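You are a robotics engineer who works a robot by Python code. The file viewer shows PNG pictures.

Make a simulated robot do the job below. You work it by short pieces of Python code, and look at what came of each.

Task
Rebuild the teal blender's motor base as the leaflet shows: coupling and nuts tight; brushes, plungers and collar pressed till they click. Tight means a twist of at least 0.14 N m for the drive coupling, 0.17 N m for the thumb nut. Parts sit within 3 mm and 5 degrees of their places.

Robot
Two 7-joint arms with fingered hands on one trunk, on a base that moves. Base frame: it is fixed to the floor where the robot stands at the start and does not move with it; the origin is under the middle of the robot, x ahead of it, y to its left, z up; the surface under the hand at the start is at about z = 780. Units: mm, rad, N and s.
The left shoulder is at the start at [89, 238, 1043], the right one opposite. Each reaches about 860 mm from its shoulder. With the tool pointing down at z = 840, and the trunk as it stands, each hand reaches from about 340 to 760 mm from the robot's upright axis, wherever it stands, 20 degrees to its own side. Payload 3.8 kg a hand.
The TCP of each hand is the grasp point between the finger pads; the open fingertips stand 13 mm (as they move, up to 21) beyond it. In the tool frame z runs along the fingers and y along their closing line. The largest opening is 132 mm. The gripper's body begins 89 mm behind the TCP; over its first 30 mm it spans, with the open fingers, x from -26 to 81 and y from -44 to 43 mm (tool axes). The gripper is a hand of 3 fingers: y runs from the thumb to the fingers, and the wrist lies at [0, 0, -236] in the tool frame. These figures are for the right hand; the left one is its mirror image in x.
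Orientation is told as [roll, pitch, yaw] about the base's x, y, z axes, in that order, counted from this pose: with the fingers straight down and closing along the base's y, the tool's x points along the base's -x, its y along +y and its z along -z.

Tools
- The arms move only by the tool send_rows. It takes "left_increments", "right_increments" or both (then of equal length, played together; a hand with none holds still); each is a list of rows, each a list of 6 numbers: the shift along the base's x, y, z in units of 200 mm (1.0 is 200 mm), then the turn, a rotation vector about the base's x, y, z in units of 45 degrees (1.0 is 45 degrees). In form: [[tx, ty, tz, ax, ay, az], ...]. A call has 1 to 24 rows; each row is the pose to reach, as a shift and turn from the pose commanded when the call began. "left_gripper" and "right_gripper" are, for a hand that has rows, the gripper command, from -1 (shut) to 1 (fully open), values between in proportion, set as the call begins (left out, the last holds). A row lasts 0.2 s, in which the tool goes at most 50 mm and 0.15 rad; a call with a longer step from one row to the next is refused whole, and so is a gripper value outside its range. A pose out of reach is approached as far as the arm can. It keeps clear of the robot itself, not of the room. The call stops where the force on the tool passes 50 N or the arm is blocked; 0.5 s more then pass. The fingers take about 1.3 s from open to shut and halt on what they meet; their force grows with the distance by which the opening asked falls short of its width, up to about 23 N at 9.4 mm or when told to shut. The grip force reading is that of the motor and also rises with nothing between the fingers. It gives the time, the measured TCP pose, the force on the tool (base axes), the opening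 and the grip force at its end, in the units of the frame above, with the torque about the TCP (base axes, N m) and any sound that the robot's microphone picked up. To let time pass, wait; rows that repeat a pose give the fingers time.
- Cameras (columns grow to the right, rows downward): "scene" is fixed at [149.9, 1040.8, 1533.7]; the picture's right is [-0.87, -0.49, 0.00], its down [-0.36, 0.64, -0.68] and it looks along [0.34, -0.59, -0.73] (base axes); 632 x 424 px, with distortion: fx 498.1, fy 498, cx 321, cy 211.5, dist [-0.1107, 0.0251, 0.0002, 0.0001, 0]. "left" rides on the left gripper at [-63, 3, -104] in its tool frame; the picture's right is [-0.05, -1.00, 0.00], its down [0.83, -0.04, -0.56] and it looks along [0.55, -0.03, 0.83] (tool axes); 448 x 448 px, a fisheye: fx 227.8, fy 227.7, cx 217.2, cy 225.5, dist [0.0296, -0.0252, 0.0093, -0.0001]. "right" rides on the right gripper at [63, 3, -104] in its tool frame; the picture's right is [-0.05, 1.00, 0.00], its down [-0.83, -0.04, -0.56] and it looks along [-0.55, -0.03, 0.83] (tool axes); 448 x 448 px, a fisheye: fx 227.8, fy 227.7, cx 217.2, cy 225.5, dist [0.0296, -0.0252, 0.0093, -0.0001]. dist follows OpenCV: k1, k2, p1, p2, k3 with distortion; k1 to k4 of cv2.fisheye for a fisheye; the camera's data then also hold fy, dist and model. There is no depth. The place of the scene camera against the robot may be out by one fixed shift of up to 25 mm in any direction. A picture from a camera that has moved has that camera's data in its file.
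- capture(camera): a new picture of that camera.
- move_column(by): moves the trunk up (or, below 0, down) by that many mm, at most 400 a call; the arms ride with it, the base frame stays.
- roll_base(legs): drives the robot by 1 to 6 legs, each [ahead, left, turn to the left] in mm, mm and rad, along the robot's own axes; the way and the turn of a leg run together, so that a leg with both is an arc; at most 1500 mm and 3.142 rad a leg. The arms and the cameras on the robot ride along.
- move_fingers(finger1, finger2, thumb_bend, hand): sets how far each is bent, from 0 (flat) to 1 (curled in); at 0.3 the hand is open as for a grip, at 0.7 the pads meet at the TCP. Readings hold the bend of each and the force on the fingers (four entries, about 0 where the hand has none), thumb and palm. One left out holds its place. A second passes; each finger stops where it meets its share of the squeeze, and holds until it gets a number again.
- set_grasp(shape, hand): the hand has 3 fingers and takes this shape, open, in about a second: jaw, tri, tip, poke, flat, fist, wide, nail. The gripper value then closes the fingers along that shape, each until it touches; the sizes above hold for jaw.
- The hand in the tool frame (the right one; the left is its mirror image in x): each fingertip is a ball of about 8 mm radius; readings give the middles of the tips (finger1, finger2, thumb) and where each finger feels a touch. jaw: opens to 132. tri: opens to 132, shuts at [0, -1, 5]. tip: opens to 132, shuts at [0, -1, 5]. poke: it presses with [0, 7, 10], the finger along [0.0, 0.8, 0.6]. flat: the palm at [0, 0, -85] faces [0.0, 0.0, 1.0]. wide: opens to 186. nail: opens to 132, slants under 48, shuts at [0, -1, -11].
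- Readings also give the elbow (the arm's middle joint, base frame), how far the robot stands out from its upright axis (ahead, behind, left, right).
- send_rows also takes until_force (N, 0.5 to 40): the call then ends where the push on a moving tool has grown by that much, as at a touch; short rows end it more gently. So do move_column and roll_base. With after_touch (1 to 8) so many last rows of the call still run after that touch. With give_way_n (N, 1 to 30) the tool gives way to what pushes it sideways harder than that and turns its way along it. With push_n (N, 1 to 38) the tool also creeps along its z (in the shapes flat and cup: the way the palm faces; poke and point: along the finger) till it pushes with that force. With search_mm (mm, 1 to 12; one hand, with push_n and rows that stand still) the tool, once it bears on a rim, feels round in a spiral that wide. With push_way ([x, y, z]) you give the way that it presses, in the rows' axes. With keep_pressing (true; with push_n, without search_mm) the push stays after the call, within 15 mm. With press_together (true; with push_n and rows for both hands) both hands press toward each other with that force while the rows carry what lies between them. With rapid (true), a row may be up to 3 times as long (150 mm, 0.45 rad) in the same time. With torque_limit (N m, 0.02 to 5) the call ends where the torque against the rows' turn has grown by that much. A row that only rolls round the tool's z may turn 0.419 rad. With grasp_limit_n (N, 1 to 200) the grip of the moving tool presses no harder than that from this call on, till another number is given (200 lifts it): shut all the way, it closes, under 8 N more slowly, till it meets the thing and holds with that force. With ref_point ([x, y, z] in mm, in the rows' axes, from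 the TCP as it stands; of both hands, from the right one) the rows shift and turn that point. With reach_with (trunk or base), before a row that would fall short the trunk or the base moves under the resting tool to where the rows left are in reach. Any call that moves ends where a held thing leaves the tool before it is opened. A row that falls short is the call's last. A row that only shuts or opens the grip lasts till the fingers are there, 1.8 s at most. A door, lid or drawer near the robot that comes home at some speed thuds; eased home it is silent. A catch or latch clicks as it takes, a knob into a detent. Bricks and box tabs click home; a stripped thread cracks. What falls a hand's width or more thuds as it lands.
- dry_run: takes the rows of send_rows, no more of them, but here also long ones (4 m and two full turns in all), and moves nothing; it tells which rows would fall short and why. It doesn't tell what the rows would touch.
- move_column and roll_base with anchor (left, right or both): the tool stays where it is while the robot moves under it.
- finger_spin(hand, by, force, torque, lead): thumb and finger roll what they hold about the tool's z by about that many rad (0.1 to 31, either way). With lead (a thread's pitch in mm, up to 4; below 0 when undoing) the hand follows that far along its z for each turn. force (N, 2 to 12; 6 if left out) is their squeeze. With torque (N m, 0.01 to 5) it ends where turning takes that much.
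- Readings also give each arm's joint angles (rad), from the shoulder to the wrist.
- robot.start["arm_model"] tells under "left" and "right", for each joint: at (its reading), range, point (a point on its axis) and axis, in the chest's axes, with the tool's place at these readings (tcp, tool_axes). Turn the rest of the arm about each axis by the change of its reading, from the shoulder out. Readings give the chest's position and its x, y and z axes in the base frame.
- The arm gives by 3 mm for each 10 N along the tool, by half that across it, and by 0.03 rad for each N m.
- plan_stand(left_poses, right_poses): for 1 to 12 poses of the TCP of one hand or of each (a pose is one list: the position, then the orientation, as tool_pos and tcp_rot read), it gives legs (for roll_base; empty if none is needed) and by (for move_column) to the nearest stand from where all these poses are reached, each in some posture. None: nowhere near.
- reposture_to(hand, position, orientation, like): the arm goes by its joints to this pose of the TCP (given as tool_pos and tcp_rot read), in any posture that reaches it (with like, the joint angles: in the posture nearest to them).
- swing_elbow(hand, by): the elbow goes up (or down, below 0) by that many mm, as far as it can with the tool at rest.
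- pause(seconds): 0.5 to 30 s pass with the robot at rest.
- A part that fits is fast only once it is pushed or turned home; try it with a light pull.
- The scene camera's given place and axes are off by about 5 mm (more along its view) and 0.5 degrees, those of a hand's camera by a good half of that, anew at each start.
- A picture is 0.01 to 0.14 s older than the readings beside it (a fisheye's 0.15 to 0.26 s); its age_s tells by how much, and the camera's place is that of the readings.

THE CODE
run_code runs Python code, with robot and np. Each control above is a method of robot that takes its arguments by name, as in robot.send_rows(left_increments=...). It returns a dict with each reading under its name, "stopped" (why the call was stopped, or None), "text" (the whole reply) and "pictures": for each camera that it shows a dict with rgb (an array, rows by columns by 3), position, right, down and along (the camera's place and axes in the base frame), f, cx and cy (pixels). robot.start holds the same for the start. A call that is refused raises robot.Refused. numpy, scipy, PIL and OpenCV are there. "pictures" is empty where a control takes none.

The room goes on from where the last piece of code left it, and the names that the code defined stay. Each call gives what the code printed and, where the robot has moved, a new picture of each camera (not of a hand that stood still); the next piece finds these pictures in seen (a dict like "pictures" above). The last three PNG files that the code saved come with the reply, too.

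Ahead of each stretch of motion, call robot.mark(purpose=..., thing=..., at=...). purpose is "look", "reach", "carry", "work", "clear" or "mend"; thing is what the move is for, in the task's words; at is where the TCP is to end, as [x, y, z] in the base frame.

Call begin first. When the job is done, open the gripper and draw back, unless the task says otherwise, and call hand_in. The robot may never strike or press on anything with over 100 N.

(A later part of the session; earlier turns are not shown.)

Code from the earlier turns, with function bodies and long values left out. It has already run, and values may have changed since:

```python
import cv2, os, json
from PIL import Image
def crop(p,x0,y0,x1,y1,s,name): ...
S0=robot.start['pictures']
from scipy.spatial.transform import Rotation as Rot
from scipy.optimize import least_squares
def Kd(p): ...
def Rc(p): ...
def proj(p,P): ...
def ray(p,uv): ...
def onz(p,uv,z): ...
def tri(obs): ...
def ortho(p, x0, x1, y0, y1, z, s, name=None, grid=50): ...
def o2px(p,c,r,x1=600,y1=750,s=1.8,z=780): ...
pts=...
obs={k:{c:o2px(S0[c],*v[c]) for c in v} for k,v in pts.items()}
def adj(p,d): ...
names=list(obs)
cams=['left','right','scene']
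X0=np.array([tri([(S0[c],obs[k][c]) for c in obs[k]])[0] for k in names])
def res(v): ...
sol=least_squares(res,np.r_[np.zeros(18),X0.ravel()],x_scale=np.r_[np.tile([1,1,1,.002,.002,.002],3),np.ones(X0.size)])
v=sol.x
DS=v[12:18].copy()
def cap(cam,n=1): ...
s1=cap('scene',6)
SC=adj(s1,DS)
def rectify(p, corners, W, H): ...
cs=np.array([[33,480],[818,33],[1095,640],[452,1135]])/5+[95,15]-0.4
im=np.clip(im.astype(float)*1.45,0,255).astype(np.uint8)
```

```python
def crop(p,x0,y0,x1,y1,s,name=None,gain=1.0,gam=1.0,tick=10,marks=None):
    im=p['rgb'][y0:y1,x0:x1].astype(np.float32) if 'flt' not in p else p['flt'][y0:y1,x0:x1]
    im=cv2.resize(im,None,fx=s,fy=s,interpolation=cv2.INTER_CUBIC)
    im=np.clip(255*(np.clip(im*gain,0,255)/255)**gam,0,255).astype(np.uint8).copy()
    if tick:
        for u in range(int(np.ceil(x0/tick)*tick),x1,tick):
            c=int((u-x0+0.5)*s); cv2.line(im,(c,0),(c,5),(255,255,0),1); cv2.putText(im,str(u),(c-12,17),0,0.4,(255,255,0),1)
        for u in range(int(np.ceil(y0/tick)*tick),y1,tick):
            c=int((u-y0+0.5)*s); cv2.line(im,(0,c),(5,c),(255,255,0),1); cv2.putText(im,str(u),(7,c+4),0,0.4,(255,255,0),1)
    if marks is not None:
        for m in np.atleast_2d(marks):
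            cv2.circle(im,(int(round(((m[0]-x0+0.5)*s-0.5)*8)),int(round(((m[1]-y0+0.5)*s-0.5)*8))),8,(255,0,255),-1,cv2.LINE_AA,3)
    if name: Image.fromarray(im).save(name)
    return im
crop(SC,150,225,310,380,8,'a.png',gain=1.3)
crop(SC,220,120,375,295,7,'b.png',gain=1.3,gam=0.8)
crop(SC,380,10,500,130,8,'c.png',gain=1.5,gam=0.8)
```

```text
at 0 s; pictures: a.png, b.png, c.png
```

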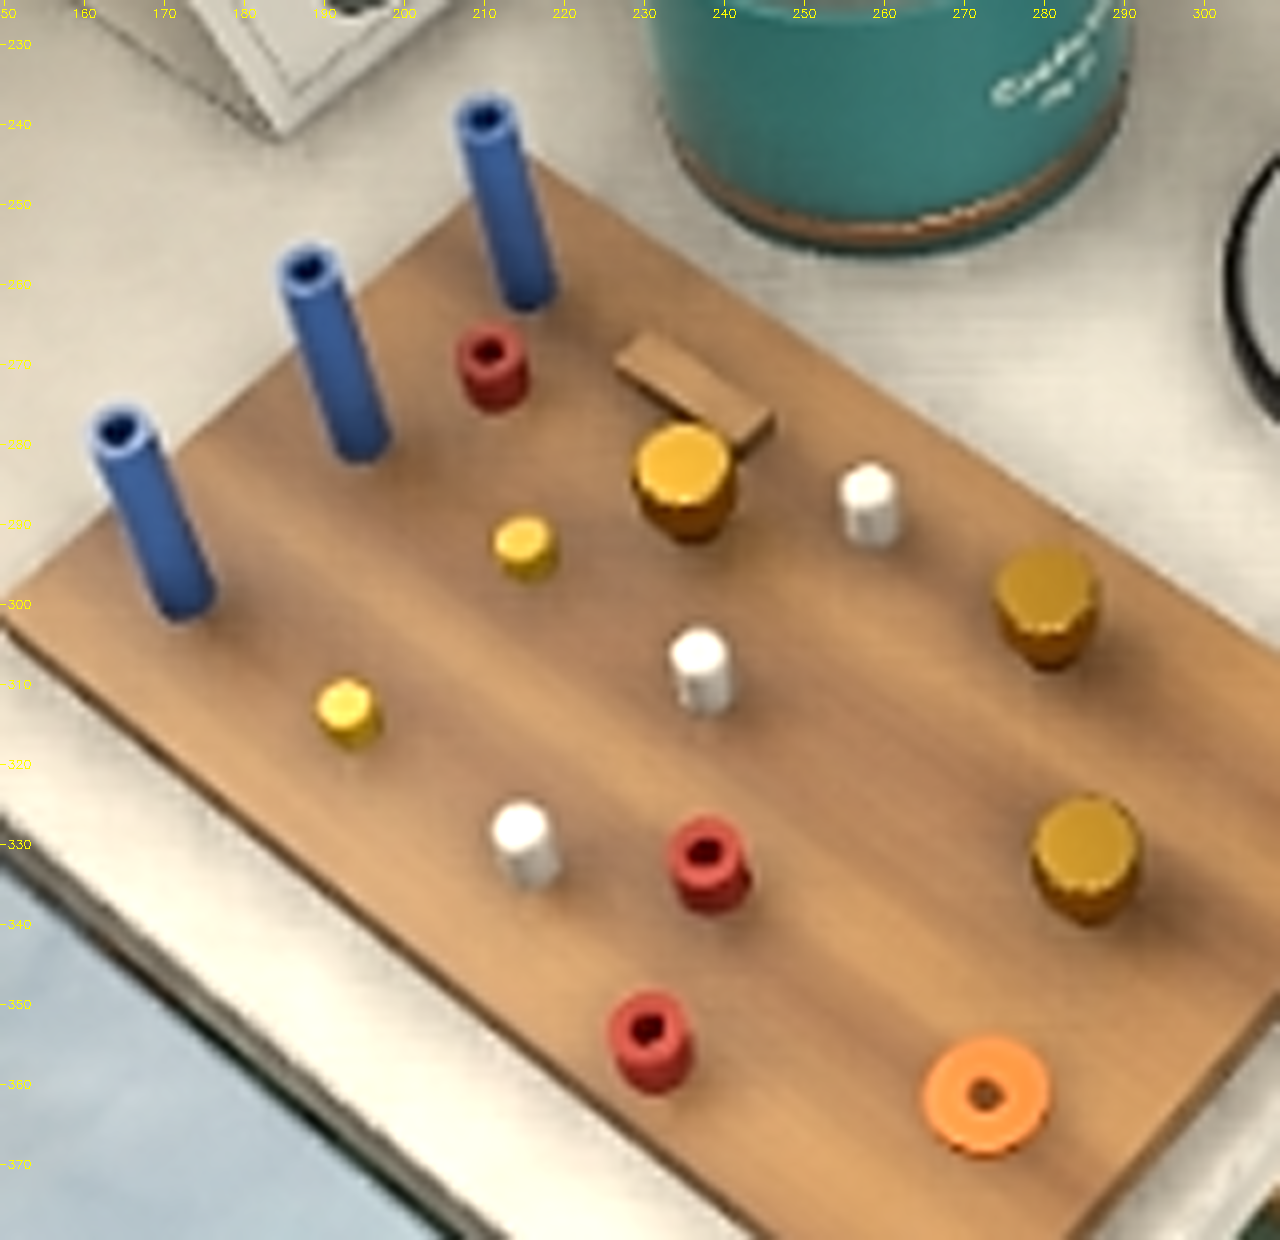

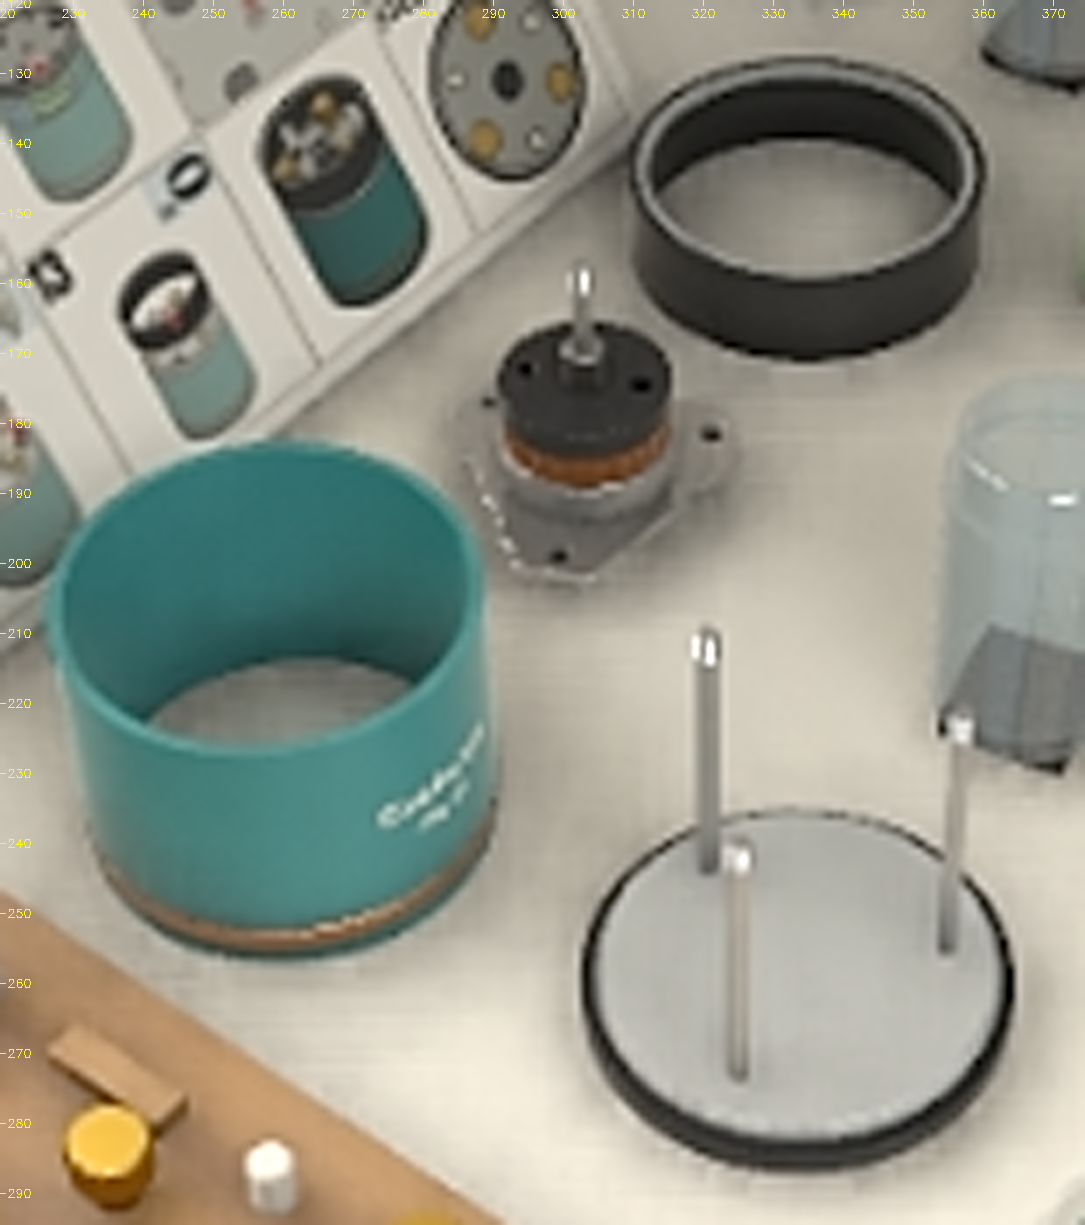

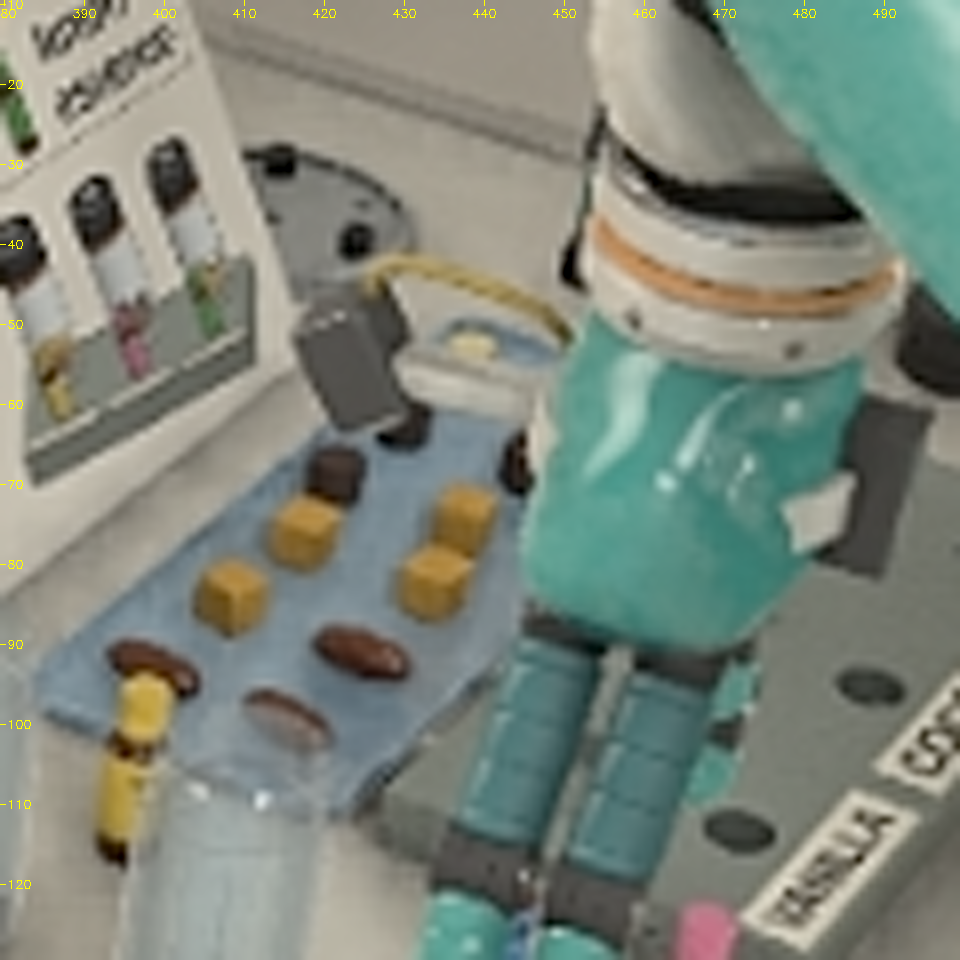

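```python
def c2p(c,r,x0,y0,s): return np.array([(c+0.5)/s-0.5+x0,(r+0.5)/s-0.5+y0])
def vert(p,top,bot,zb):
    B=onz(p,bot,zb)[0]; r=ray(p,top)[0]; o=p['position']
    t=np.dot(B[:2]-o[:2],r[:2])/np.dot(r[:2],r[:2]); T=o+t*r
    return B,T
def wid(p,P,npx): 
    a=proj(p,P)[0]; b=proj(p,P+p['right']*10)[0]; return npx/np.linalg.norm(b-a)*10
ZT=790
L={'blue1':((486,119),(528,288),62),'blue2':((308,270),(362,438),64),'blue3':((120,431),(186,594),66),
'red1':((489,352),(497,385),66),'red2':((705,851),(713,882),72),'red3':((647,1027),(656,1060),76),
'yel1':((522,538),(528,560),56),'yel2':((345,704),(352,725),58),
'wh1':((868,487),(872,527),56),'wh2':((699,654),(704,693),58),'wh3':((520,827),(530,866),60),
'nut1':((683,463),(691,515),98),'nut2':((1045,591),(1049,642),102),'nut3':((1086,845),(1088,893),108),
'wash':((985,1093),(986,1099),128)}
for k,(t,b,w) in L.items():
    B,T=vert(SC,c2p(*t,150,225,8),c2p(*b,150,225,8),ZT); print(k,B,T,round(wid(SC,T,w/8),1))
q=lambda c,r:c2p(c,r,220,120,7)
print('housing',vert(SC,q(267,596),q(293,806),778)); 
print('collar',vert(SC,q(809,168),q(805,246),778))
for z in(783,786): print('motor holes',onz(SC,[q(489,402),q(711,433),q(559,555)],z))
for z in(825,830,835): print('brush holes',onz(SC,[q(525,369),q(641,384),q(583,377)],z))
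print('rods',[vert(SC,q(*t),q(*b),798) for t,b in[((706,636),(709,868)),((739,847),(740,1075)),((960,717),(946,948))]])
print('base',onz(SC,[q(598,975),q(1000,975),q(797,816),q(803,1136)],798))
print('hous', wid(SC,np.array([580,530,865.]),(488-47)/7), wid(SC,np.array([570,240,815.]),(987-630)/7), wid(SC,np.array([575,380,830.]),(672-498)/7))
print('fan',onz(S0['right'],[[281,239.5+50]],785), 'plate',onz(S0['right'],[[62,245]],785), 'coupl',onz(S0['right'],[[42.5,213]],788))
print('plate sc',onz(SC,[[414,41]],785))
```

```text
blue1 [617.95 630.06 790.  ] [617.65 629.71 852.78] 14.3
blue2 [624.74 684.47 790.  ] [624.6  684.29 853.49] 14.3
blue3 [632.14 738.44 790.  ] [632.12 738.41 853.06] 14.4
red1 [606.68 656.55 790.  ] [606.5  656.34 802.8 ] 15.5
red2 [485.78 737.51 790.  ] [485.77 737.5  803.14] 15.2
red3 [471.8 777.2 790. ] [471.67 777.04 804.43] 15.5
yel1 [570.24 691.93 790.  ] [570.19 691.87 798.81] 12.7
yel2 [577.49 746.09 790.  ] [577.4  745.96 798.58] 12.8
wh1 [507.53 645.55 790.  ] [507.06 645.12 805.68] 12.6
wh2 [514.95 700.35 790.  ] [514.31 699.66 805.46] 12.7
wh3 [522.02 754.14 790.  ] [521.69 753.7  806.09] 12.7
nut1 [545.31 663.45 790.  ] [544.71 662.81 810.19] 22.1
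nut2 [456.06 651.36 790.  ] [455.71 651.09 810.4 ] 22.2
nut3 [415.21 699.9  790.  ] [414.62 699.44 810.05] 22.5
wash [408.06 750.34 790.  ] [408.05 750.33 792.7 ] 26.1
housing (array([584.67, 524.72, 778.  ]), array([583.98, 524.14, 865.49]))
collar (array([574.41, 233.79, 778.  ]), array([573.72, 233.42, 811.8 ]))
motor holes [[623.19 356.16 783.  ]
 [554.07 333.79 783.  ]
 [567.82 403.94 783.  ]]
motor holes [[621.35 358.82 786.  ]
 [552.49 336.54 786.  ]
 [566.2  406.41 786.  ]]
brush holes [[595.64 375.47 825.  ]
 [561.3  363.9  825.  ]
 [578.31 369.87 825.  ]]
brush holes [[592.57 380.03 830.  ]
 [558.47 368.54 830.  ]
 [575.36 374.46 830.  ]]
brush holes [[589.51 384.58 835.  ]
 [555.65 373.18 835.  ]
 [572.42 379.06 835.  ]]
rods [(array([460.29, 499.8 , 798.  ]), array([460.67, 500.02, 891.81])), (array([418.32, 557.07, 798.  ]), array([418.78, 557.32, 891.84])), (array([390.37, 492.59, 798.  ]), array([391.15, 492.93, 891.85]))]
base [[467.89 546.98 798.  ]
 [373.46 493.67 798.  ]
 [448.12 471.27 798.  ]
 [394.53 566.03 798.  ]]
hous 119.32089465241013 117.38096310930527 52.525272197166295
fan [[782.95 150.42 785.  ]] plate [[ 607.13 -412.43  785.  ]] coupl [[ 507.61 -425.91  788.  ]]
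plate sc [[ 616.75 -368.14  785.  ]]
at 0 s; pictures: none, as the robot has not moved
```

```python
AM=robot.start['arm_model']
R0=np.diag([-1.,1,-1])
def Rtool(rpy): return Rot.from_euler('xyz',rpy).as_matrix()@R0
def fk(h,qv,cp,cax):
    m=AM[h]; R=np.eye(3); t=np.zeros(3); pts=[]; axs=[]
    for i in range(7):
        p=np.array(m['point'][i]); a=np.array(m['axis'][i]); a=a/np.linalg.norm(a)
        pts.append(R@p+t); axs.append(R@a)
        Ri=Rot.from_rotvec(a*(qv[i]-m['at'][i])).as_matrix()
        t=R@(p-Ri@p)+t; R=R@Ri
    C=np.array(cax).T
    P=C@(R@np.array(m['tcp'])+t)+cp; Rt=C@R@np.array(m['tool_axes']).T
    return P,Rt,np.array(pts)@C.T+cp,np.array(axs)@C.T
st=robot.start
for h in('left','right'):
    P,Rt,pp,_=fk(h,st[h+'_joint angles'],np.array(st['chest position']),st['chest axes']); print(P,Rt,pp)
def ik(h,P,R,q0,cp,cax,it=150):
    rg=np.array(AM[h]['range']); qv=np.array(q0,float); mid=rg.mean(1); hw=(rg[:,1]-rg[:,0])/2
    for k in range(it):
        p,r,pts,axs=fk(h,qv,cp,cax)
        e=np.r_[(P-p)/300,Rot.from_matrix(R@r.T).as_rotvec()]
        J=np.c_[np.cross(axs,p-pts)/300,axs].T
        Ji=J.T@np.linalg.inv(J@J.T+1e-3*np.eye(6))
        n=np.linalg.norm(e)
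        dq=Ji@(e*min(1,0.25/(n+1e-9)))
        if k<it-15: dq+=(np.eye(7)-Ji@J)@(-0.15*((qv-mid)/hw)**5)
        qv=np.clip(qv+dq,rg[:,0],rg[:,1])
    p,r,pts,axs=fk(h,qv,cp,cax)
    return qv,np.linalg.norm(P-p),np.linalg.norm(Rot.from_matrix(R@r.T).as_rotvec()),pts,np.min(np.minimum(qv-rg[:,0],rg[:,1]-qv))
def chest_at(x,y,hd):
    Rz=Rot.from_euler('z',hd).as_matrix()
    return Rz@np.array([48.6,-3.9,1050.1])+[x,y,0], (Rz@np.array(st['chest axes']).T).T
cp,cax=chest_at(10,430,0)
for nm,P in dict(rodA=[460,500,905],rodB=[418,557,905],rodC=[390,493,905],low=[390,493,815],red1=[607,656,800],red3=[472,777,800],blue3=[632,738,845],wash=[408,750,795],hous=[584,524,860]).items():
    s=nm+': '
    for sg in(1,-1):
      q0=st['left_joint angles']
      for yw in range(0,211,30):
        q0,ep,er,pts,mg=ik('left',np.array(P,float),Rtool([0,0,np.radians(sg*yw)]),q0,cp,cax,60)
        s+=f'{sg*yw}:{mg:.1f}{"X" if ep>2 or er>.02 else ""} '
    print(s)
```

```text
[ 295.32  323.88 1033.23] [[-1.  0.  0.]
 [ 0.  1. -0.]
 [-0. -0. -1.]] [[  63.88  172.8  1040.38]
 [  88.48  237.2  1043.88]
 [  74.75  320.52 1090.96]
 [  67.05  509.96 1216.8 ]
 [ 148.46  461.66 1248.17]
 [ 295.32  324.15 1269.58]
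 [ 295.29  324.01 1214.56]]
[ 372.12   -1.42 1069.05] [[-1.  0. -0.]
 [ 0.  1. -0.]
 [ 0. -0. -1.]] [[  63.88 -175.   1040.38]
 [  92.92 -233.9  1061.53]
 [ 184.09 -251.14 1088.85]
 [ 397.18 -265.52 1167.47]
 [ 407.87 -180.93 1219.14]
 [ 372.23   -1.37 1305.36]
 [ 372.28   -1.33 1250.39]]
rodA: 0:0.0X 30:0.0X 60:0.0X 90:0.0X 120:0.0X 150:0.0X 180:0.0X 210:0.0X 0:0.0X -30:0.0X -60:0.0X -90:0.0X -120:0.0X -150:0.0X -180:0.0X -210:0.0X 
rodB: 0:0.0X 30:0.0X 60:0.0X 90:0.0X 120:0.0X 150:0.0X 180:0.0X 210:0.0X 0:0.0X -30:0.0X -60:0.0X -90:0.0X -120:0.0X -150:0.0X -180:0.0X -210:0.0X 
rodC: 0:0.0X 30:0.0X 60:0.0X 90:0.0X 120:0.0X 150:0.0X 180:0.0X 210:0.0X 0:0.0X -30:0.0X -60:0.0X -90:0.0X -120:0.0X -150:0.0X -180:0.0X -210:0.0X 
low: 0:0.0X 30:0.0X 60:0.0X 90:0.0X 120:0.0X 150:0.0X 180:0.0X 210:0.0X 0:0.0X -30:0.0X -60:0.0X -90:0.0X -120:0.0X -150:0.0X -180:0.0X -210:0.0X 
red1: 0:0.0X 30:0.0X 60:0.0X 90:0.0X 120:0.0X 150:0.0X 180:0.0X 210:0.0X 0:0.0X -30:0.0X -60:0.0X -90:0.0X -120:0.0X -150:0.0X -180:0.0X -210:0.0X 
red3: 0:0.5 30:0.5 60:0.5 90:0.5 120:0.5 150:0.5 180:0.5 210:0.2 0:0.5 -30:0.5 -60:0.5 -90:0.5 -120:0.1 -150:0.0X -180:0.0X -210:0.0X 
blue3: 0:0.0X 30:0.0X 60:0.0X 90:0.0X 120:0.0X 150:0.0X 180:0.0X 210:0.0X 0:0.0X -30:0.0X -60:0.0X -90:0.0X -120:0.0X -150:0.0X -180:0.0X -210:0.0X 
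wash: 0:0.3 30:0.3 60:0.3 90:0.3 120:0.3 150:0.3 180:0.3 210:0.0 0:0.3 -30:0.3 -60:0.3 -90:0.3 -120:0.3 -150:0.0X -180:0.0X -210:0.0X 
hous: 0:0.0X 30:0.0X 60:0.0X 90:0.0X 120:0.0X 150:0.0X 180:0.0X 210:0.0X 0:0.0X -30:0.0X -60:0.0X -90:0.0X -120:0.0X -150:0.0X -180:0.0X -210:0.0X
at 0 s; pictures: none, as the robot has not moved
```

```python
import time
rng=np.random.default_rng(0)
for nm,P in dict(rodA=[460,500,905],red1=[607,656,800]).items():
    q0,ep,er,pts,mg=ik('left',np.array(P,float),Rtool([0,0,0]),st['left_joint angles'],cp,cax,80); print(nm,q0,ep,er,pts[3])
    rg=np.array(AM['left']['range'])
    for k in range(10):
        q0,ep,er,pts,mg=ik('left',np.array(P,float),Rtool([0,0,0]),rng.uniform(rg[:,0],rg[:,1]),cp,cax,80); print('  ',q0,round(ep,1),round(er,3),pts[3],round(mg,2))
LP=[[460,500,920,0,0,0],[390,493,815,0,0,0],[418,557,920,0,0,0],[607,656,800,0,0,0],[472,777,800,0,0,0],[632,738,845,0,0,0],[408,750,795,0,0,0],[584,524,860,0,0,0]]
print(robot.plan_stand(left_poses=LP))
```

```text
rodA [-0.66  2.57  1.42  1.81 -1.14  1.36 -0.31] 73.91145285814488 0.20535962402982136 [ 308.12  833.71 1188.49]
   [-1.15 -0.4  -2.57  0.03 -2.86 -2.01  3.  ] 809.7 2.049 [-197.3   476.67 1051.04] 0.0
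   [ 2.22  1.01 -1.38  1.95 -1.31  1.54 -0.14] 0.0 0.0 [ 389.24  790.52 1143.52] 0.47
   [ 1.9   0.89 -0.95  1.94  1.66 -1.85 -3.  ] 0.1 0.226 [ 405.84  781.5  1056.52] 0.0
   [-0.66  2.57  1.42  1.81 -1.14  1.36 -0.31] 73.9 0.205 [ 308.14  833.72 1188.44] 0.0
   [ 2.25  1.01 -1.42  1.95 -1.29  1.51 -0.15] 0.0 0.0 [ 387.08  789.81 1151.61] 0.5
   [-0.66  2.57  1.42  1.81 -1.14  1.36 -0.31] 73.9 0.205 [ 308.16  833.73 1188.4 ] 0.0
   [ 2.25  1.01 -1.42  1.95 -1.29  1.51 -0.15] 0.0 0.0 [ 387.27  789.88 1150.93] 0.5
   [ 2.68  0.61 -2.02  1.05 -2.86 -2.01 -3.  ] 270.0 1.318 [ 373.17  644.27 1244.31] 0.0
   [-1.15 -0.4  -2.57  0.03 -2.86 -2.01  3.  ] 809.7 2.049 [-197.3   476.67 1051.04] 0.0
   [ 2.97 -0.4   2.46  1.96  1.34  1.5  -2.18] 41.6 0.246 [ 245.22  398.05 1198.79] 0.0
red1 [-0.93  2.57  1.25  1.27 -1.18  1.23 -0.95] 86.33274251059044 0.17432959966808229 [ 323.04  848.13 1129.7 ]
   [ 2.01  1.12 -1.54  1.46 -1.41  1.37 -0.81] 0.0 0.0 [ 374.95  836.54 1090.88] 0.64
   [ 2.02  1.12 -1.56  1.46 -1.41  1.36 -0.81] 0.0 0.0 [ 375.02  836.   1092.92] 0.64
   [ 1.92  1.12 -1.41  1.46 -1.48  1.44 -0.8 ] 0.0 0.0 [ 374.32  840.2  1073.02] 0.57
   [ 2.97  0.47  2.57  1.73  2.86 -0.92  1.64] 375.2 0.769 [ 319.11  632.76 1307.47] 0.0
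   [ 2.07 -0.27  1.65  1.46  1.74  1.68 -2.31] 0.0 0.0 [ 368.62  477.38 1009.73] 0.13
   [-1.02  2.23  1.89  2.51  2.86  2.01  0.15] 495.0 2.278 [ 244.18  921.54 1144.08] 0.0
   [ 2.97  0.47  2.57  1.74  2.86 -0.91  1.64] 375.3 0.769 [ 319.12  633.43 1307.54] 0.0
   [ 1.84  1.1  -1.27  1.46  1.59 -1.51 -3.  ] 0.3 0.936 [ 373.62  842.27 1054.66] 0.0
   [ 1.95  1.12 -1.46  1.46  1.68 -1.41  2.34] 0.0 0.0 [ 374.58  839.04 1079.4 ] 0.59
   [ 2.15 -0.26  1.77  1.46  1.67  1.61 -2.32] 0.0 0.0 [ 369.37  474.58 1028.33] 0.14
{'stopped': None, 'text': 'legs: [[75.0, 300.0, 0.0]]\nby: 0.0', 'legs': [[75.0, 300.0, 0.0]], 'by': 0.0, 'pictures': {}}
at 0 s; pictures: scene
```

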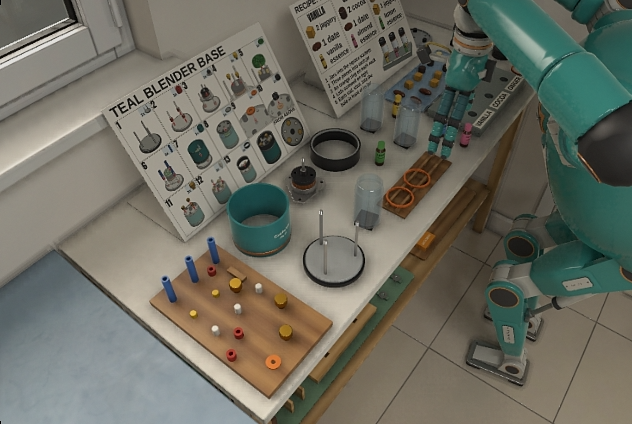

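```python
ST={}
LOG=[]
def upd(r,show=True,h=None):
    for k,v in r.items():
        if k not in('pictures','text'): ST[k]=v
    if show:
        s=f"t={r.get('time_s')} stop={r.get('stopped')}"
        for hh in ([h] if h else ['left','right']):
            if hh+'_tool_pos' in r:
                s+=f"\n {hh}: p={r[hh+'_tool_pos']} rot={r[hh+'_tcp_rot']} F={r[hh+'_wrist_force']} M={r[hh+'_moment']} gap={r[hh+'_finger_gap']} gf={r[hh+'_grip_force']} ff={r.get(hh+'_finger forces')}"
        known=set(robot.start.keys())
        ex={k:v for k,v in r.items() if k not in known}
        if ex: s+=f"\n extra: {ex}"
        print(s)
    return r
upd(robot.start,False)
robot.mark(purpose='reach',thing='red spacer',at=[486,737,800])
r=upd(robot.roll_base(legs=[[40,380,0]]))
print(r['text'])
r=robot.set_grasp(shape='tip',hand='left'); upd(r); print(r['left_fingertips'],r['left_bend'])
```

```text
t=4.0 stop=None
 left: p=[336.1, 703.6, 1031.6] rot=[-0.001, 0.0, 0.001] F=[0.3, -0.1, -1.0] M=[0.02, 0.0, 0.0] gap=131.8 gf=0.1 ff=[0.1, 0.0, 0.0, 0.0, 0.0, 0.0]
 right: p=[412.6, 379.4, 1068.2] rot=[0.003, 0.0, -0.002] F=[0.2, 0.5, 0.1] M=[0.01, 0.0, 0.0] gap=132.0 gf=0.0 ff=[0.0, 0.0, 0.0, 0.1, 0.1, 0.0]
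time_s: 4.0
left_tool_pos: [336.1, 703.6, 1031.6]
left_tcp_rot: [-0.001, 0.0, 0.001]
left_wrist_force: [0.3, -0.1, -1.0]
left_moment: [0.02, 0.0, 0.0]
left_finger_gap: 131.8
left_grip_force: 0.1
left_shape: jaw
left_bend: [0.3, 0.3, 0.3]
left_finger forces: [0.1, 0.0, 0.0, 0.0, 0.0, 0.0]
left_fingertips: [[-11.8, 73.7, 4.9], [12.0, 74.6, 4.7], [0.8, -75.1, 4.1]]
left_joint angles: [1.337, 2.251, -0.262, 2.262, -0.761, 1.676, -0.819]
left_elbow: [107.7, 890.0, 1217.9]
right_tool_pos: [412.6, 379.4, 1068.2]
right_tcp_rot: [0.003, 0.0, -0.002]
right_wrist_force: [0.2, 0.5, 0.1]
right_moment: [0.01, 0.0, 0.0]
right_finger_gap: 132.0
right_grip_force: 0.0
right_shape: jaw
right_bend: [0.3, 0.3, 0.3]
right_finger forces: [0.0, 0.0, 0.0, 0.1, 0.1, 0.0]
right_fingertips: [[12.6, 73.8, 4.9], [-12.4, 74.1, 5.2], [0.0, -75.1, 3.8]]
right_joint angles: [2.307, 0.688, -0.859, 1.775, 2.002, -2.011, 0.199]
right_elbow: [437.3, 115.5, 1166.6]
trunk travel left (down, up): [-350.0, 132.0]
robot x, y, heading: [43.3, 381.4, -0.001]
stands out: [465.0, 280.0, 590.0, 328.0]
chest position: [86.3, 380.1, 1049.1]
chest axes: [[0.8739, -0.0005, -0.4861], [0.0009, 1.0, 0.0006], [0.4861, -0.0009, 0.8739]]
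t=4.9 stop=None
 left: p=[335.7, 704.6, 1032.6] rot=[-0.001, 0.0, 0.001] F=[0.1, 0.2, 0.2] M=[0.02, -0.01, 0.01] gap=131.8 gf=0.1 ff=[0.1, 0.0, 0.0, 0.0, 0.0, 0.0]
 right: p=[412.4, 380.0, 1068.8] rot=[0.003, 0.0, -0.002] F=[0.0, -1.7, -0.6] M=[0.01, 0.03, -0.02] gap=132.0 gf=0.0 ff=[0.0, 0.1, 0.0, 0.0, 0.1, 0.0]
[[-11.8, 73.7, 4.9], [12.0, 74.6, 4.7], [0.8, -75.1, 4.1]] [0.3, 0.3, 0.3]
at 5 s; pictures: scene, right, left
```

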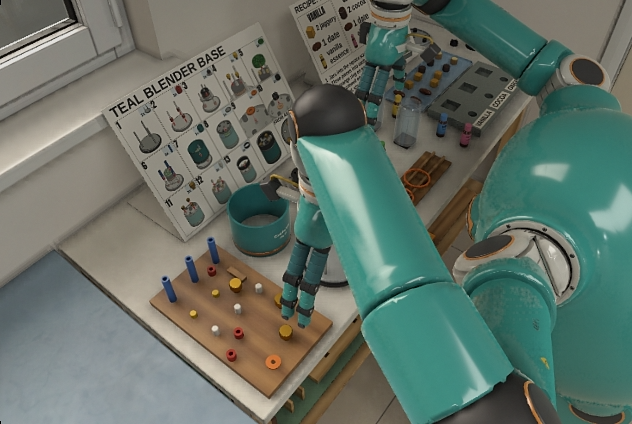

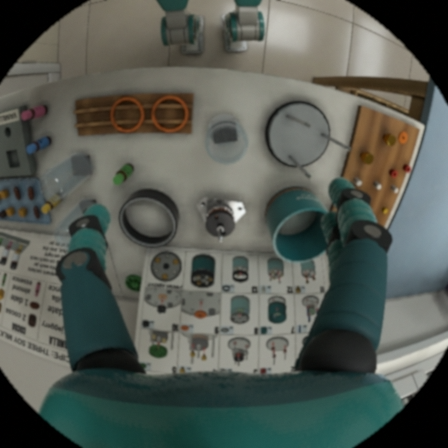

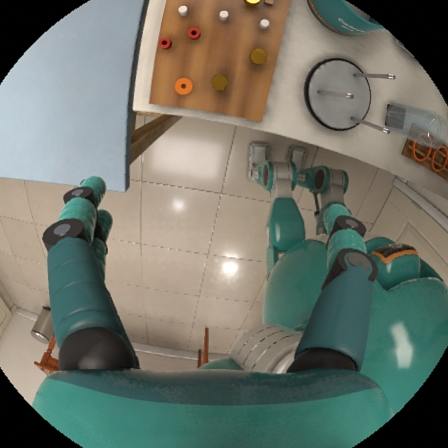

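```python
V={}
V['L1']=cap('left',4); V['R1']=cap('right',4)
crop(V['L1'],150,0,290,125,8,'a.png',gain=1.2)
crop(V['L1'],295,45,405,145,9,'b.png',gain=1.2)
crop(V['R1'],190,90,360,260,7,'c.png',gain=1.4)
```

```text
at 5 s; pictures: a.png, b.png, c.png
```

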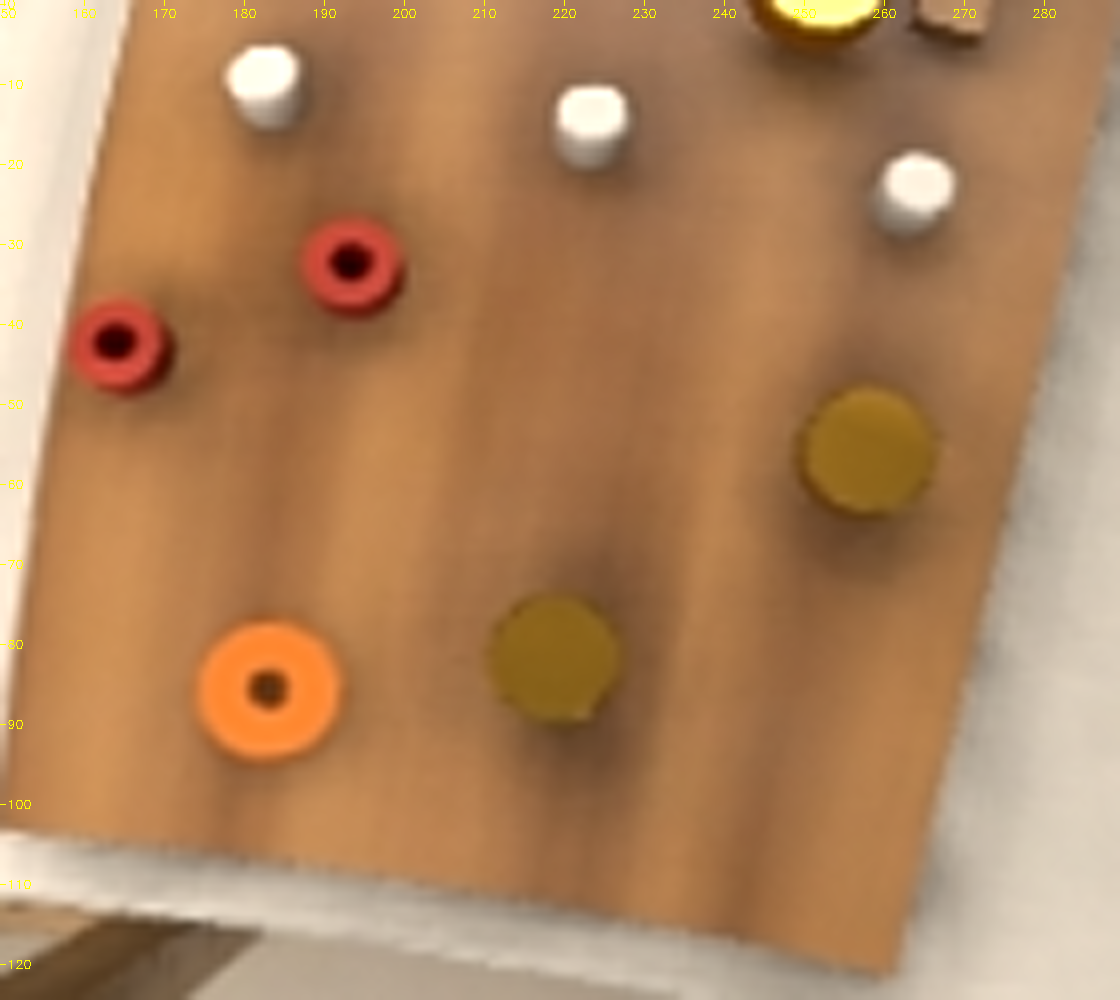

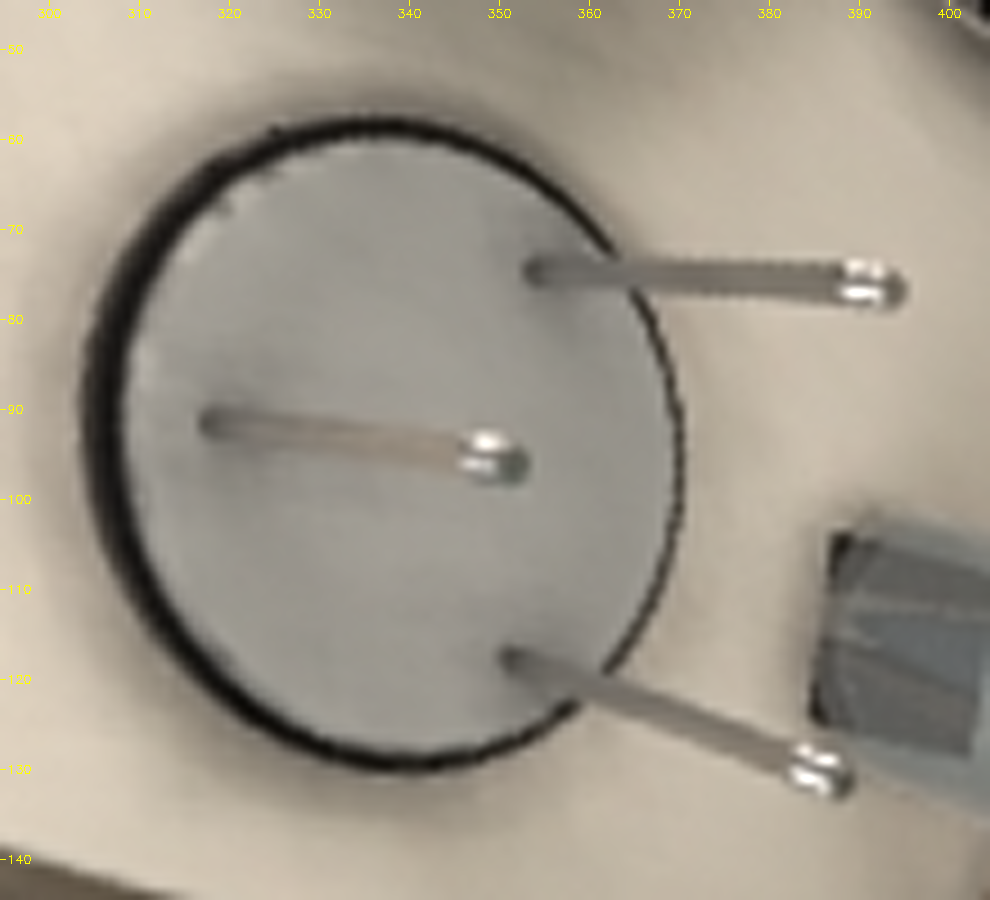

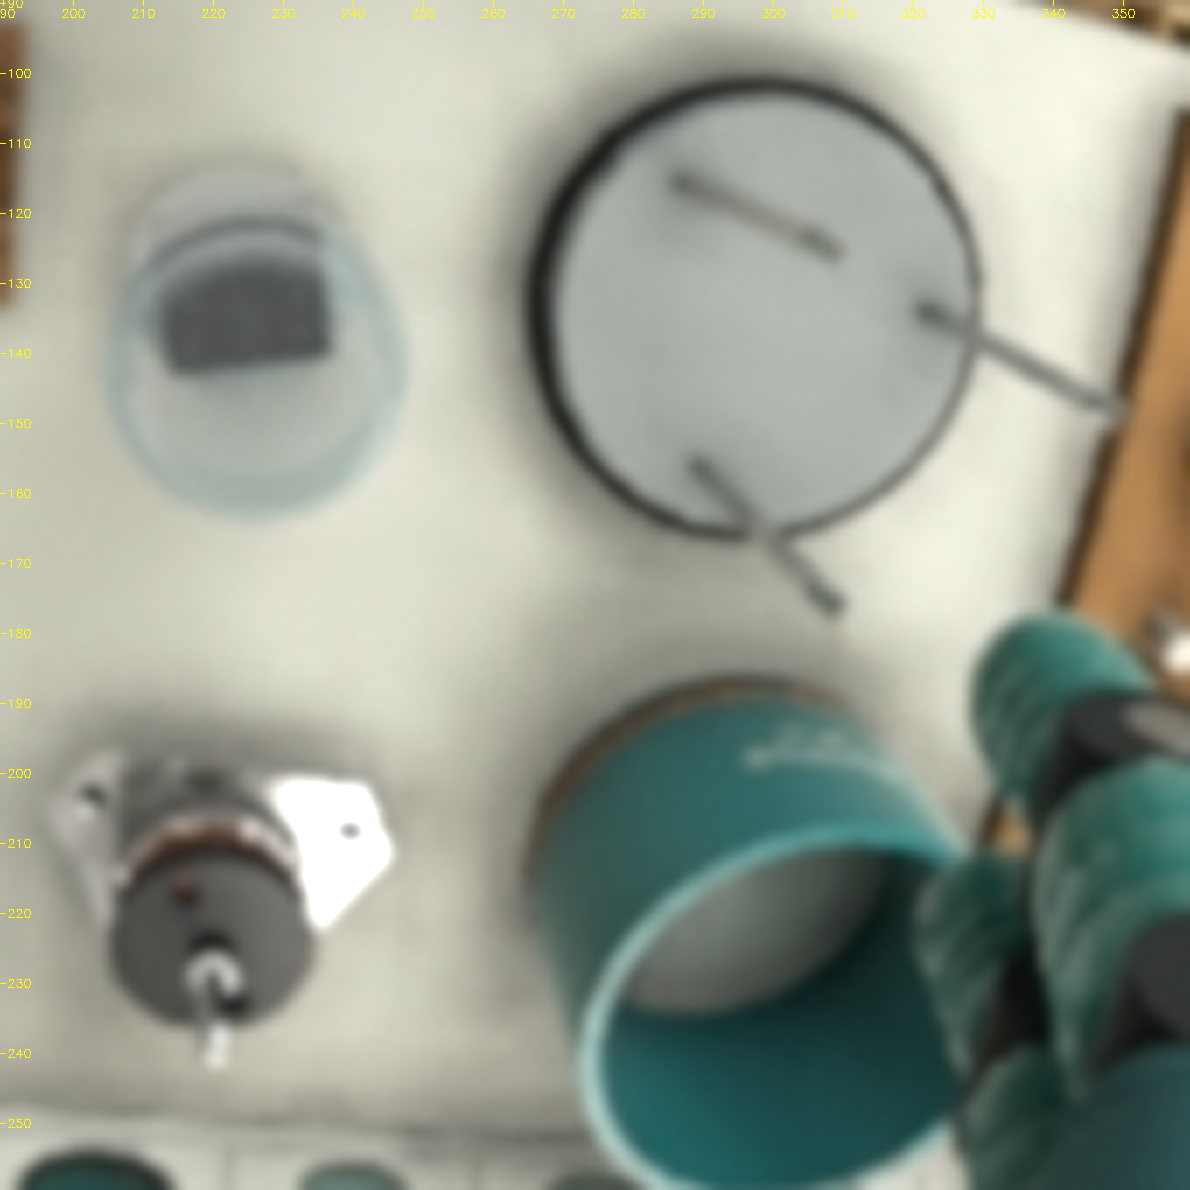

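```python
V['S0']=s1; V['L0']=S0['left']; V['R0']=S0['right']
OBS={}
def add(view,name,uv,sig=0.4): OBS.setdefault(name,{})[view]=(np.array(uv,float),sig)
for k in obs:
    if k=='n1': continue
    for c,vn in(('left','L0'),('right','R0'),('scene','S0')):
        if c in obs[k]: add(vn,k,obs[k][c],0.6 if k[1]!='t' else 1.0)
for k,(t,b,w) in L.items(): add('S0',k,c2p(*t,150,225,8),0.3)
q=lambda c,r:c2p(c,r,150,0,8)
for k,uv in dict(wh3=(263,74),wh2=(592,111),wh1=(918,181),red2=(351,261),red3=(115,341),wash=(268,689),nut3=(554,658),nut2=(867,450)).items(): add('L1',k,q(*uv),0.3)
q=lambda c,r:c2p(c,r,295,45,9)
for k,uv in dict(Ab=(537,271),Bb=(213,423),Cb=(512,657),At=(893,289),Bt=(513,463),Ct=(840,783)).items(): add('L1',k,q(*uv),0.5)
q=lambda c,r:c2p(c,r,190,90,7)
for k,uv in dict(Ab=(696,464),Bb=(926,311),Cb=(680,182),At=(832,607),Bt=(1117,412),Ct=(832,252),mh2=(93,797),mh3=(350,830),bh2=(184,888),mshaft=(216,1055)).items(): add('R1',k,q(*uv),0.6)
q=lambda c,r:c2p(c,r,220,120,7)
for k,uv in dict(mh2=(711,433),mh3=(559,555),bh2=(641,384),mshaft=(581,269)).items(): add('S0',k,q(*uv),0.4)
CAL={'L':np.zeros(6),'R':np.zeros(6),'S':DS.copy()}; VN={}; PT={}
def corr(p,c,d=None,n=None):
    d=CAL[c] if d is None else d
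    if c=='S': return adj(p,d)
    R=Rc(p); dd=np.r_[R.T@d[:3],R.T@d[3:]]
    if n is not None: dd=dd+n
    return adj(p,dd)
def cv(name): return corr(V[name],name[0],None,VN.get(name))
EXTRA=[]
def bundle(show=True):
    names=[k for k in OBS if len(OBS[k])>=2]
    views=sorted({v for k in names for v in OBS[k]}); hv=[v for v in views if v[0]!='S']
    X0=np.array([PT[k] if k in PT else tri([(cv(v),OBS[k][v][0]) for v in OBS[k]])[0] for k in names])
    idx={k:i for i,k in enumerate(names)}
    byv={v:([idx[k] for k in names if v in OBS[k]],np.array([OBS[k][v][0] for k in names if v in OBS[k]]),np.array([OBS[k][v][1] for k in names if v in OBS[k]])) for v in views}
    nv=len(hv)
    def unpack(x): return dict(L=x[0:6],R=x[6:12],S=x[12:18]),{v:x[18+6*i:24+6*i] for i,v in enumerate(hv)},x[18+6*nv:].reshape(-1,3)
    def res(x):
        C,N,X=unpack(x); r=[]
        for v in views:
            i,uv,sg=byv[v]; r.append(((proj(corr(V[v],v[0],C[v[0]],N.get(v)),X[i])-uv)/sg[:,None]).ravel())
        for c in'LR': r+= [C[c][:3]/1.7,C[c][3:]/0.004]
        r+=[C['S'][:3]/15,C['S'][3:]/0.006]
        for v in hv: r+=[N[v][:3]/0.5,N[v][3:]/0.0012]
        P={k:X[i] for k,i in idx.items()}
        for f in EXTRA: r.append(np.atleast_1d(f(P)))
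        return np.concatenate(r)
    x0=np.r_[CAL['L'],CAL['R'],CAL['S'],np.concatenate([VN.get(v,np.zeros(6)) for v in hv]),X0.ravel()]
    sol=least_squares(res,x0,x_scale=np.r_[np.tile([1,1,1,.002,.002,.002],3+nv),np.ones(X0.size)],loss='soft_l1',f_scale=2,max_nfev=30)
    C,N,X=unpack(sol.x); CAL.update({k:v.copy() for k,v in C.items()}); VN.update({k:v.copy() for k,v in N.items()}); PT.update({k:X[i].copy() for k,i in idx.items()})
    for c in C: print(c,C[c][:3],np.degrees(C[c][3:]))
    print('rms',np.sqrt(np.mean(sol.fun**2)))
    if show:
        for k in names:
            if show is True or k in show: print(k,PT[k],{v:np.round(proj(cv(v),PT[k])[0]-OBS[k][v][0],1).tolist() for v in OBS[k]})
for a in'ABC': EXTRA.append(lambda P,a=a:(P[a+'t'][:2]-P[a+'b'][:2])/0.5)
bundle()
def rows_for(p0,R0_,pts,rots=None):
    out=[]
    for i,p in enumerate(pts):
        rv=np.zeros(3) if rots is None else Rot.from_matrix(rots[i]@R0_.T).as_rotvec()
        out.append([float(x) for x in np.r_[(np.array(p)-p0)/200,rv/(np.pi/4)]])
    return out
p0=np.array(ST['left_tool_pos'])
print(robot.dry_run(left_increments=rows_for(p0,np.eye(3),[[486,737,860],[486,737,800],[486,737,930],[460,500,930],[460,500,820]]))['text'])
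```

```text
L [ 0.02 -1.4  -0.96] [-0.06  0.08 -0.24]
R [-0.09 -1.62 -0.7 ] [ 0.09  0.08 -0.07]
S [ 1.32 -5.51 17.63] [ 0.01 -0.07  0.37]
rms 0.406001154188551
r1 [391.54 117.65 779.78] {'L0': [-0.0, -0.3], 'R0': [-0.0, 0.0], 'S0': [0.4, 0.0]}
r2 [322.91 126.59 781.41] {'L0': [0.2, 0.0], 'R0': [0.0, -0.1], 'S0': [-0.2, 0.1]}
r3 [349.47 344.46 780.16] {'L0': [-0.0, 0.0], 'R0': [-0.0, -0.3], 'S0': [-0.3, -0.2]}
r4 [417.25 336.75 780.62] {'L0': [-0.3, 0.3], 'R0': [-0.4, 0.3], 'S0': [0.0, -0.2]}
o1 [379.24 304.9  794.86] {'L0': [0.1, 0.1], 'R0': [0.1, 0.4], 'S0': [0.2, 0.3]}
o2 [370.05 231.64 795.42] {'L0': [0.1, 0.0], 'R0': [0.0, 0.1], 'S0': [0.0, 0.1]}
Ab [458.85 502.49 797.71] {'L0': [0.0, 0.1], 'R0': [0.1, 0.1], 'S0': [-0.6, 0.5], 'L1': [0.2, 0.3], 'R1': [0.1, 0.1]}
Bb [416.7  560.14 797.48] {'L0': [-0.3, 0.3], 'R0': [0.2, -0.2], 'S0': [-0.5, 0.1], 'L1': [0.1, 0.1], 'R1': [-0.3, -0.3]}
Cb [388.67 494.96 797.22] {'L0': [-0.2, 0.2], 'R0': [0.1, -0.0], 'S0': [-0.1, 0.1], 'L1': [-0.2, 0.1], 'R1': [0.1, 0.2]}
At [458.8  502.6  893.61] {'L0': [0.7, -0.1], 'S0': [0.2, -0.4], 'L1': [0.1, -0.1], 'R1': [0.1, -0.1]}
Bt [416.53 560.2  893.76] {'L0': [0.4, -0.0], 'S0': [0.3, -0.9], 'L1': [-0.1, -0.1], 'R1': [0.0, 0.1]}
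Ct [388.56 495.25 893.7 ] {'L0': [0.3, -0.4], 'S0': [1.3, -1.2], 'L1': [0.1, -0.5], 'R1': [-0.1, -0.5]}
red2 [481.09 744.03 808.14] {'S0': [0.1, 0.0], 'L1': [-0.0, -0.1]}
red3 [467.35 783.01 808.23] {'S0': [0.1, 0.0], 'L1': [-0.0, -0.1]}
wh1 [502.98 652.35 811.24] {'S0': [-0.2, -0.0], 'L1': [0.0, 0.2]}
wh2 [510.46 706.17 809.75] {'S0': [-0.1, -0.0], 'L1': [0.0, 0.1]}
wh3 [516.97 760.26 810.56] {'S0': [0.2, 0.1], 'L1': [-0.0, -0.1]}
nut2 [450.97 658.35 817.01] {'S0': [0.0, -0.0], 'L1': [-0.0, -0.0]}
nut3 [409.73 706.6  817.27] {'S0': [-0.1, 0.0], 'L1': [0.0, 0.0]}
wash [403.47 756.28 797.61] {'S0': [0.1, 0.0], 'L1': [-0.0, -0.1]}
mh2 [548.8  345.7  792.23] {'R1': [0.0, 0.0], 'S0': [0.0, 0.0]}
mh3 [562.38 415.22 792.19] {'R1': [-0.0, -0.2], 'S0': [-0.1, -0.1]}
bh2 [558.9  369.9  827.43] {'R1': [-0.0, 0.7], 'S0': [0.2, 0.2]}
mshaft [575.63 376.72 872.74] {'R1': [0.0, -0.5], 'S0': [-0.2, -0.2]}
every row is in reach
left fingertips at the last pose, as now bent (base frame): [[472.0, 574.0, 814.0], [448.0, 574.0, 814.0], [460.0, 425.0, 815.0]]
at 5 s; pictures: scene
```

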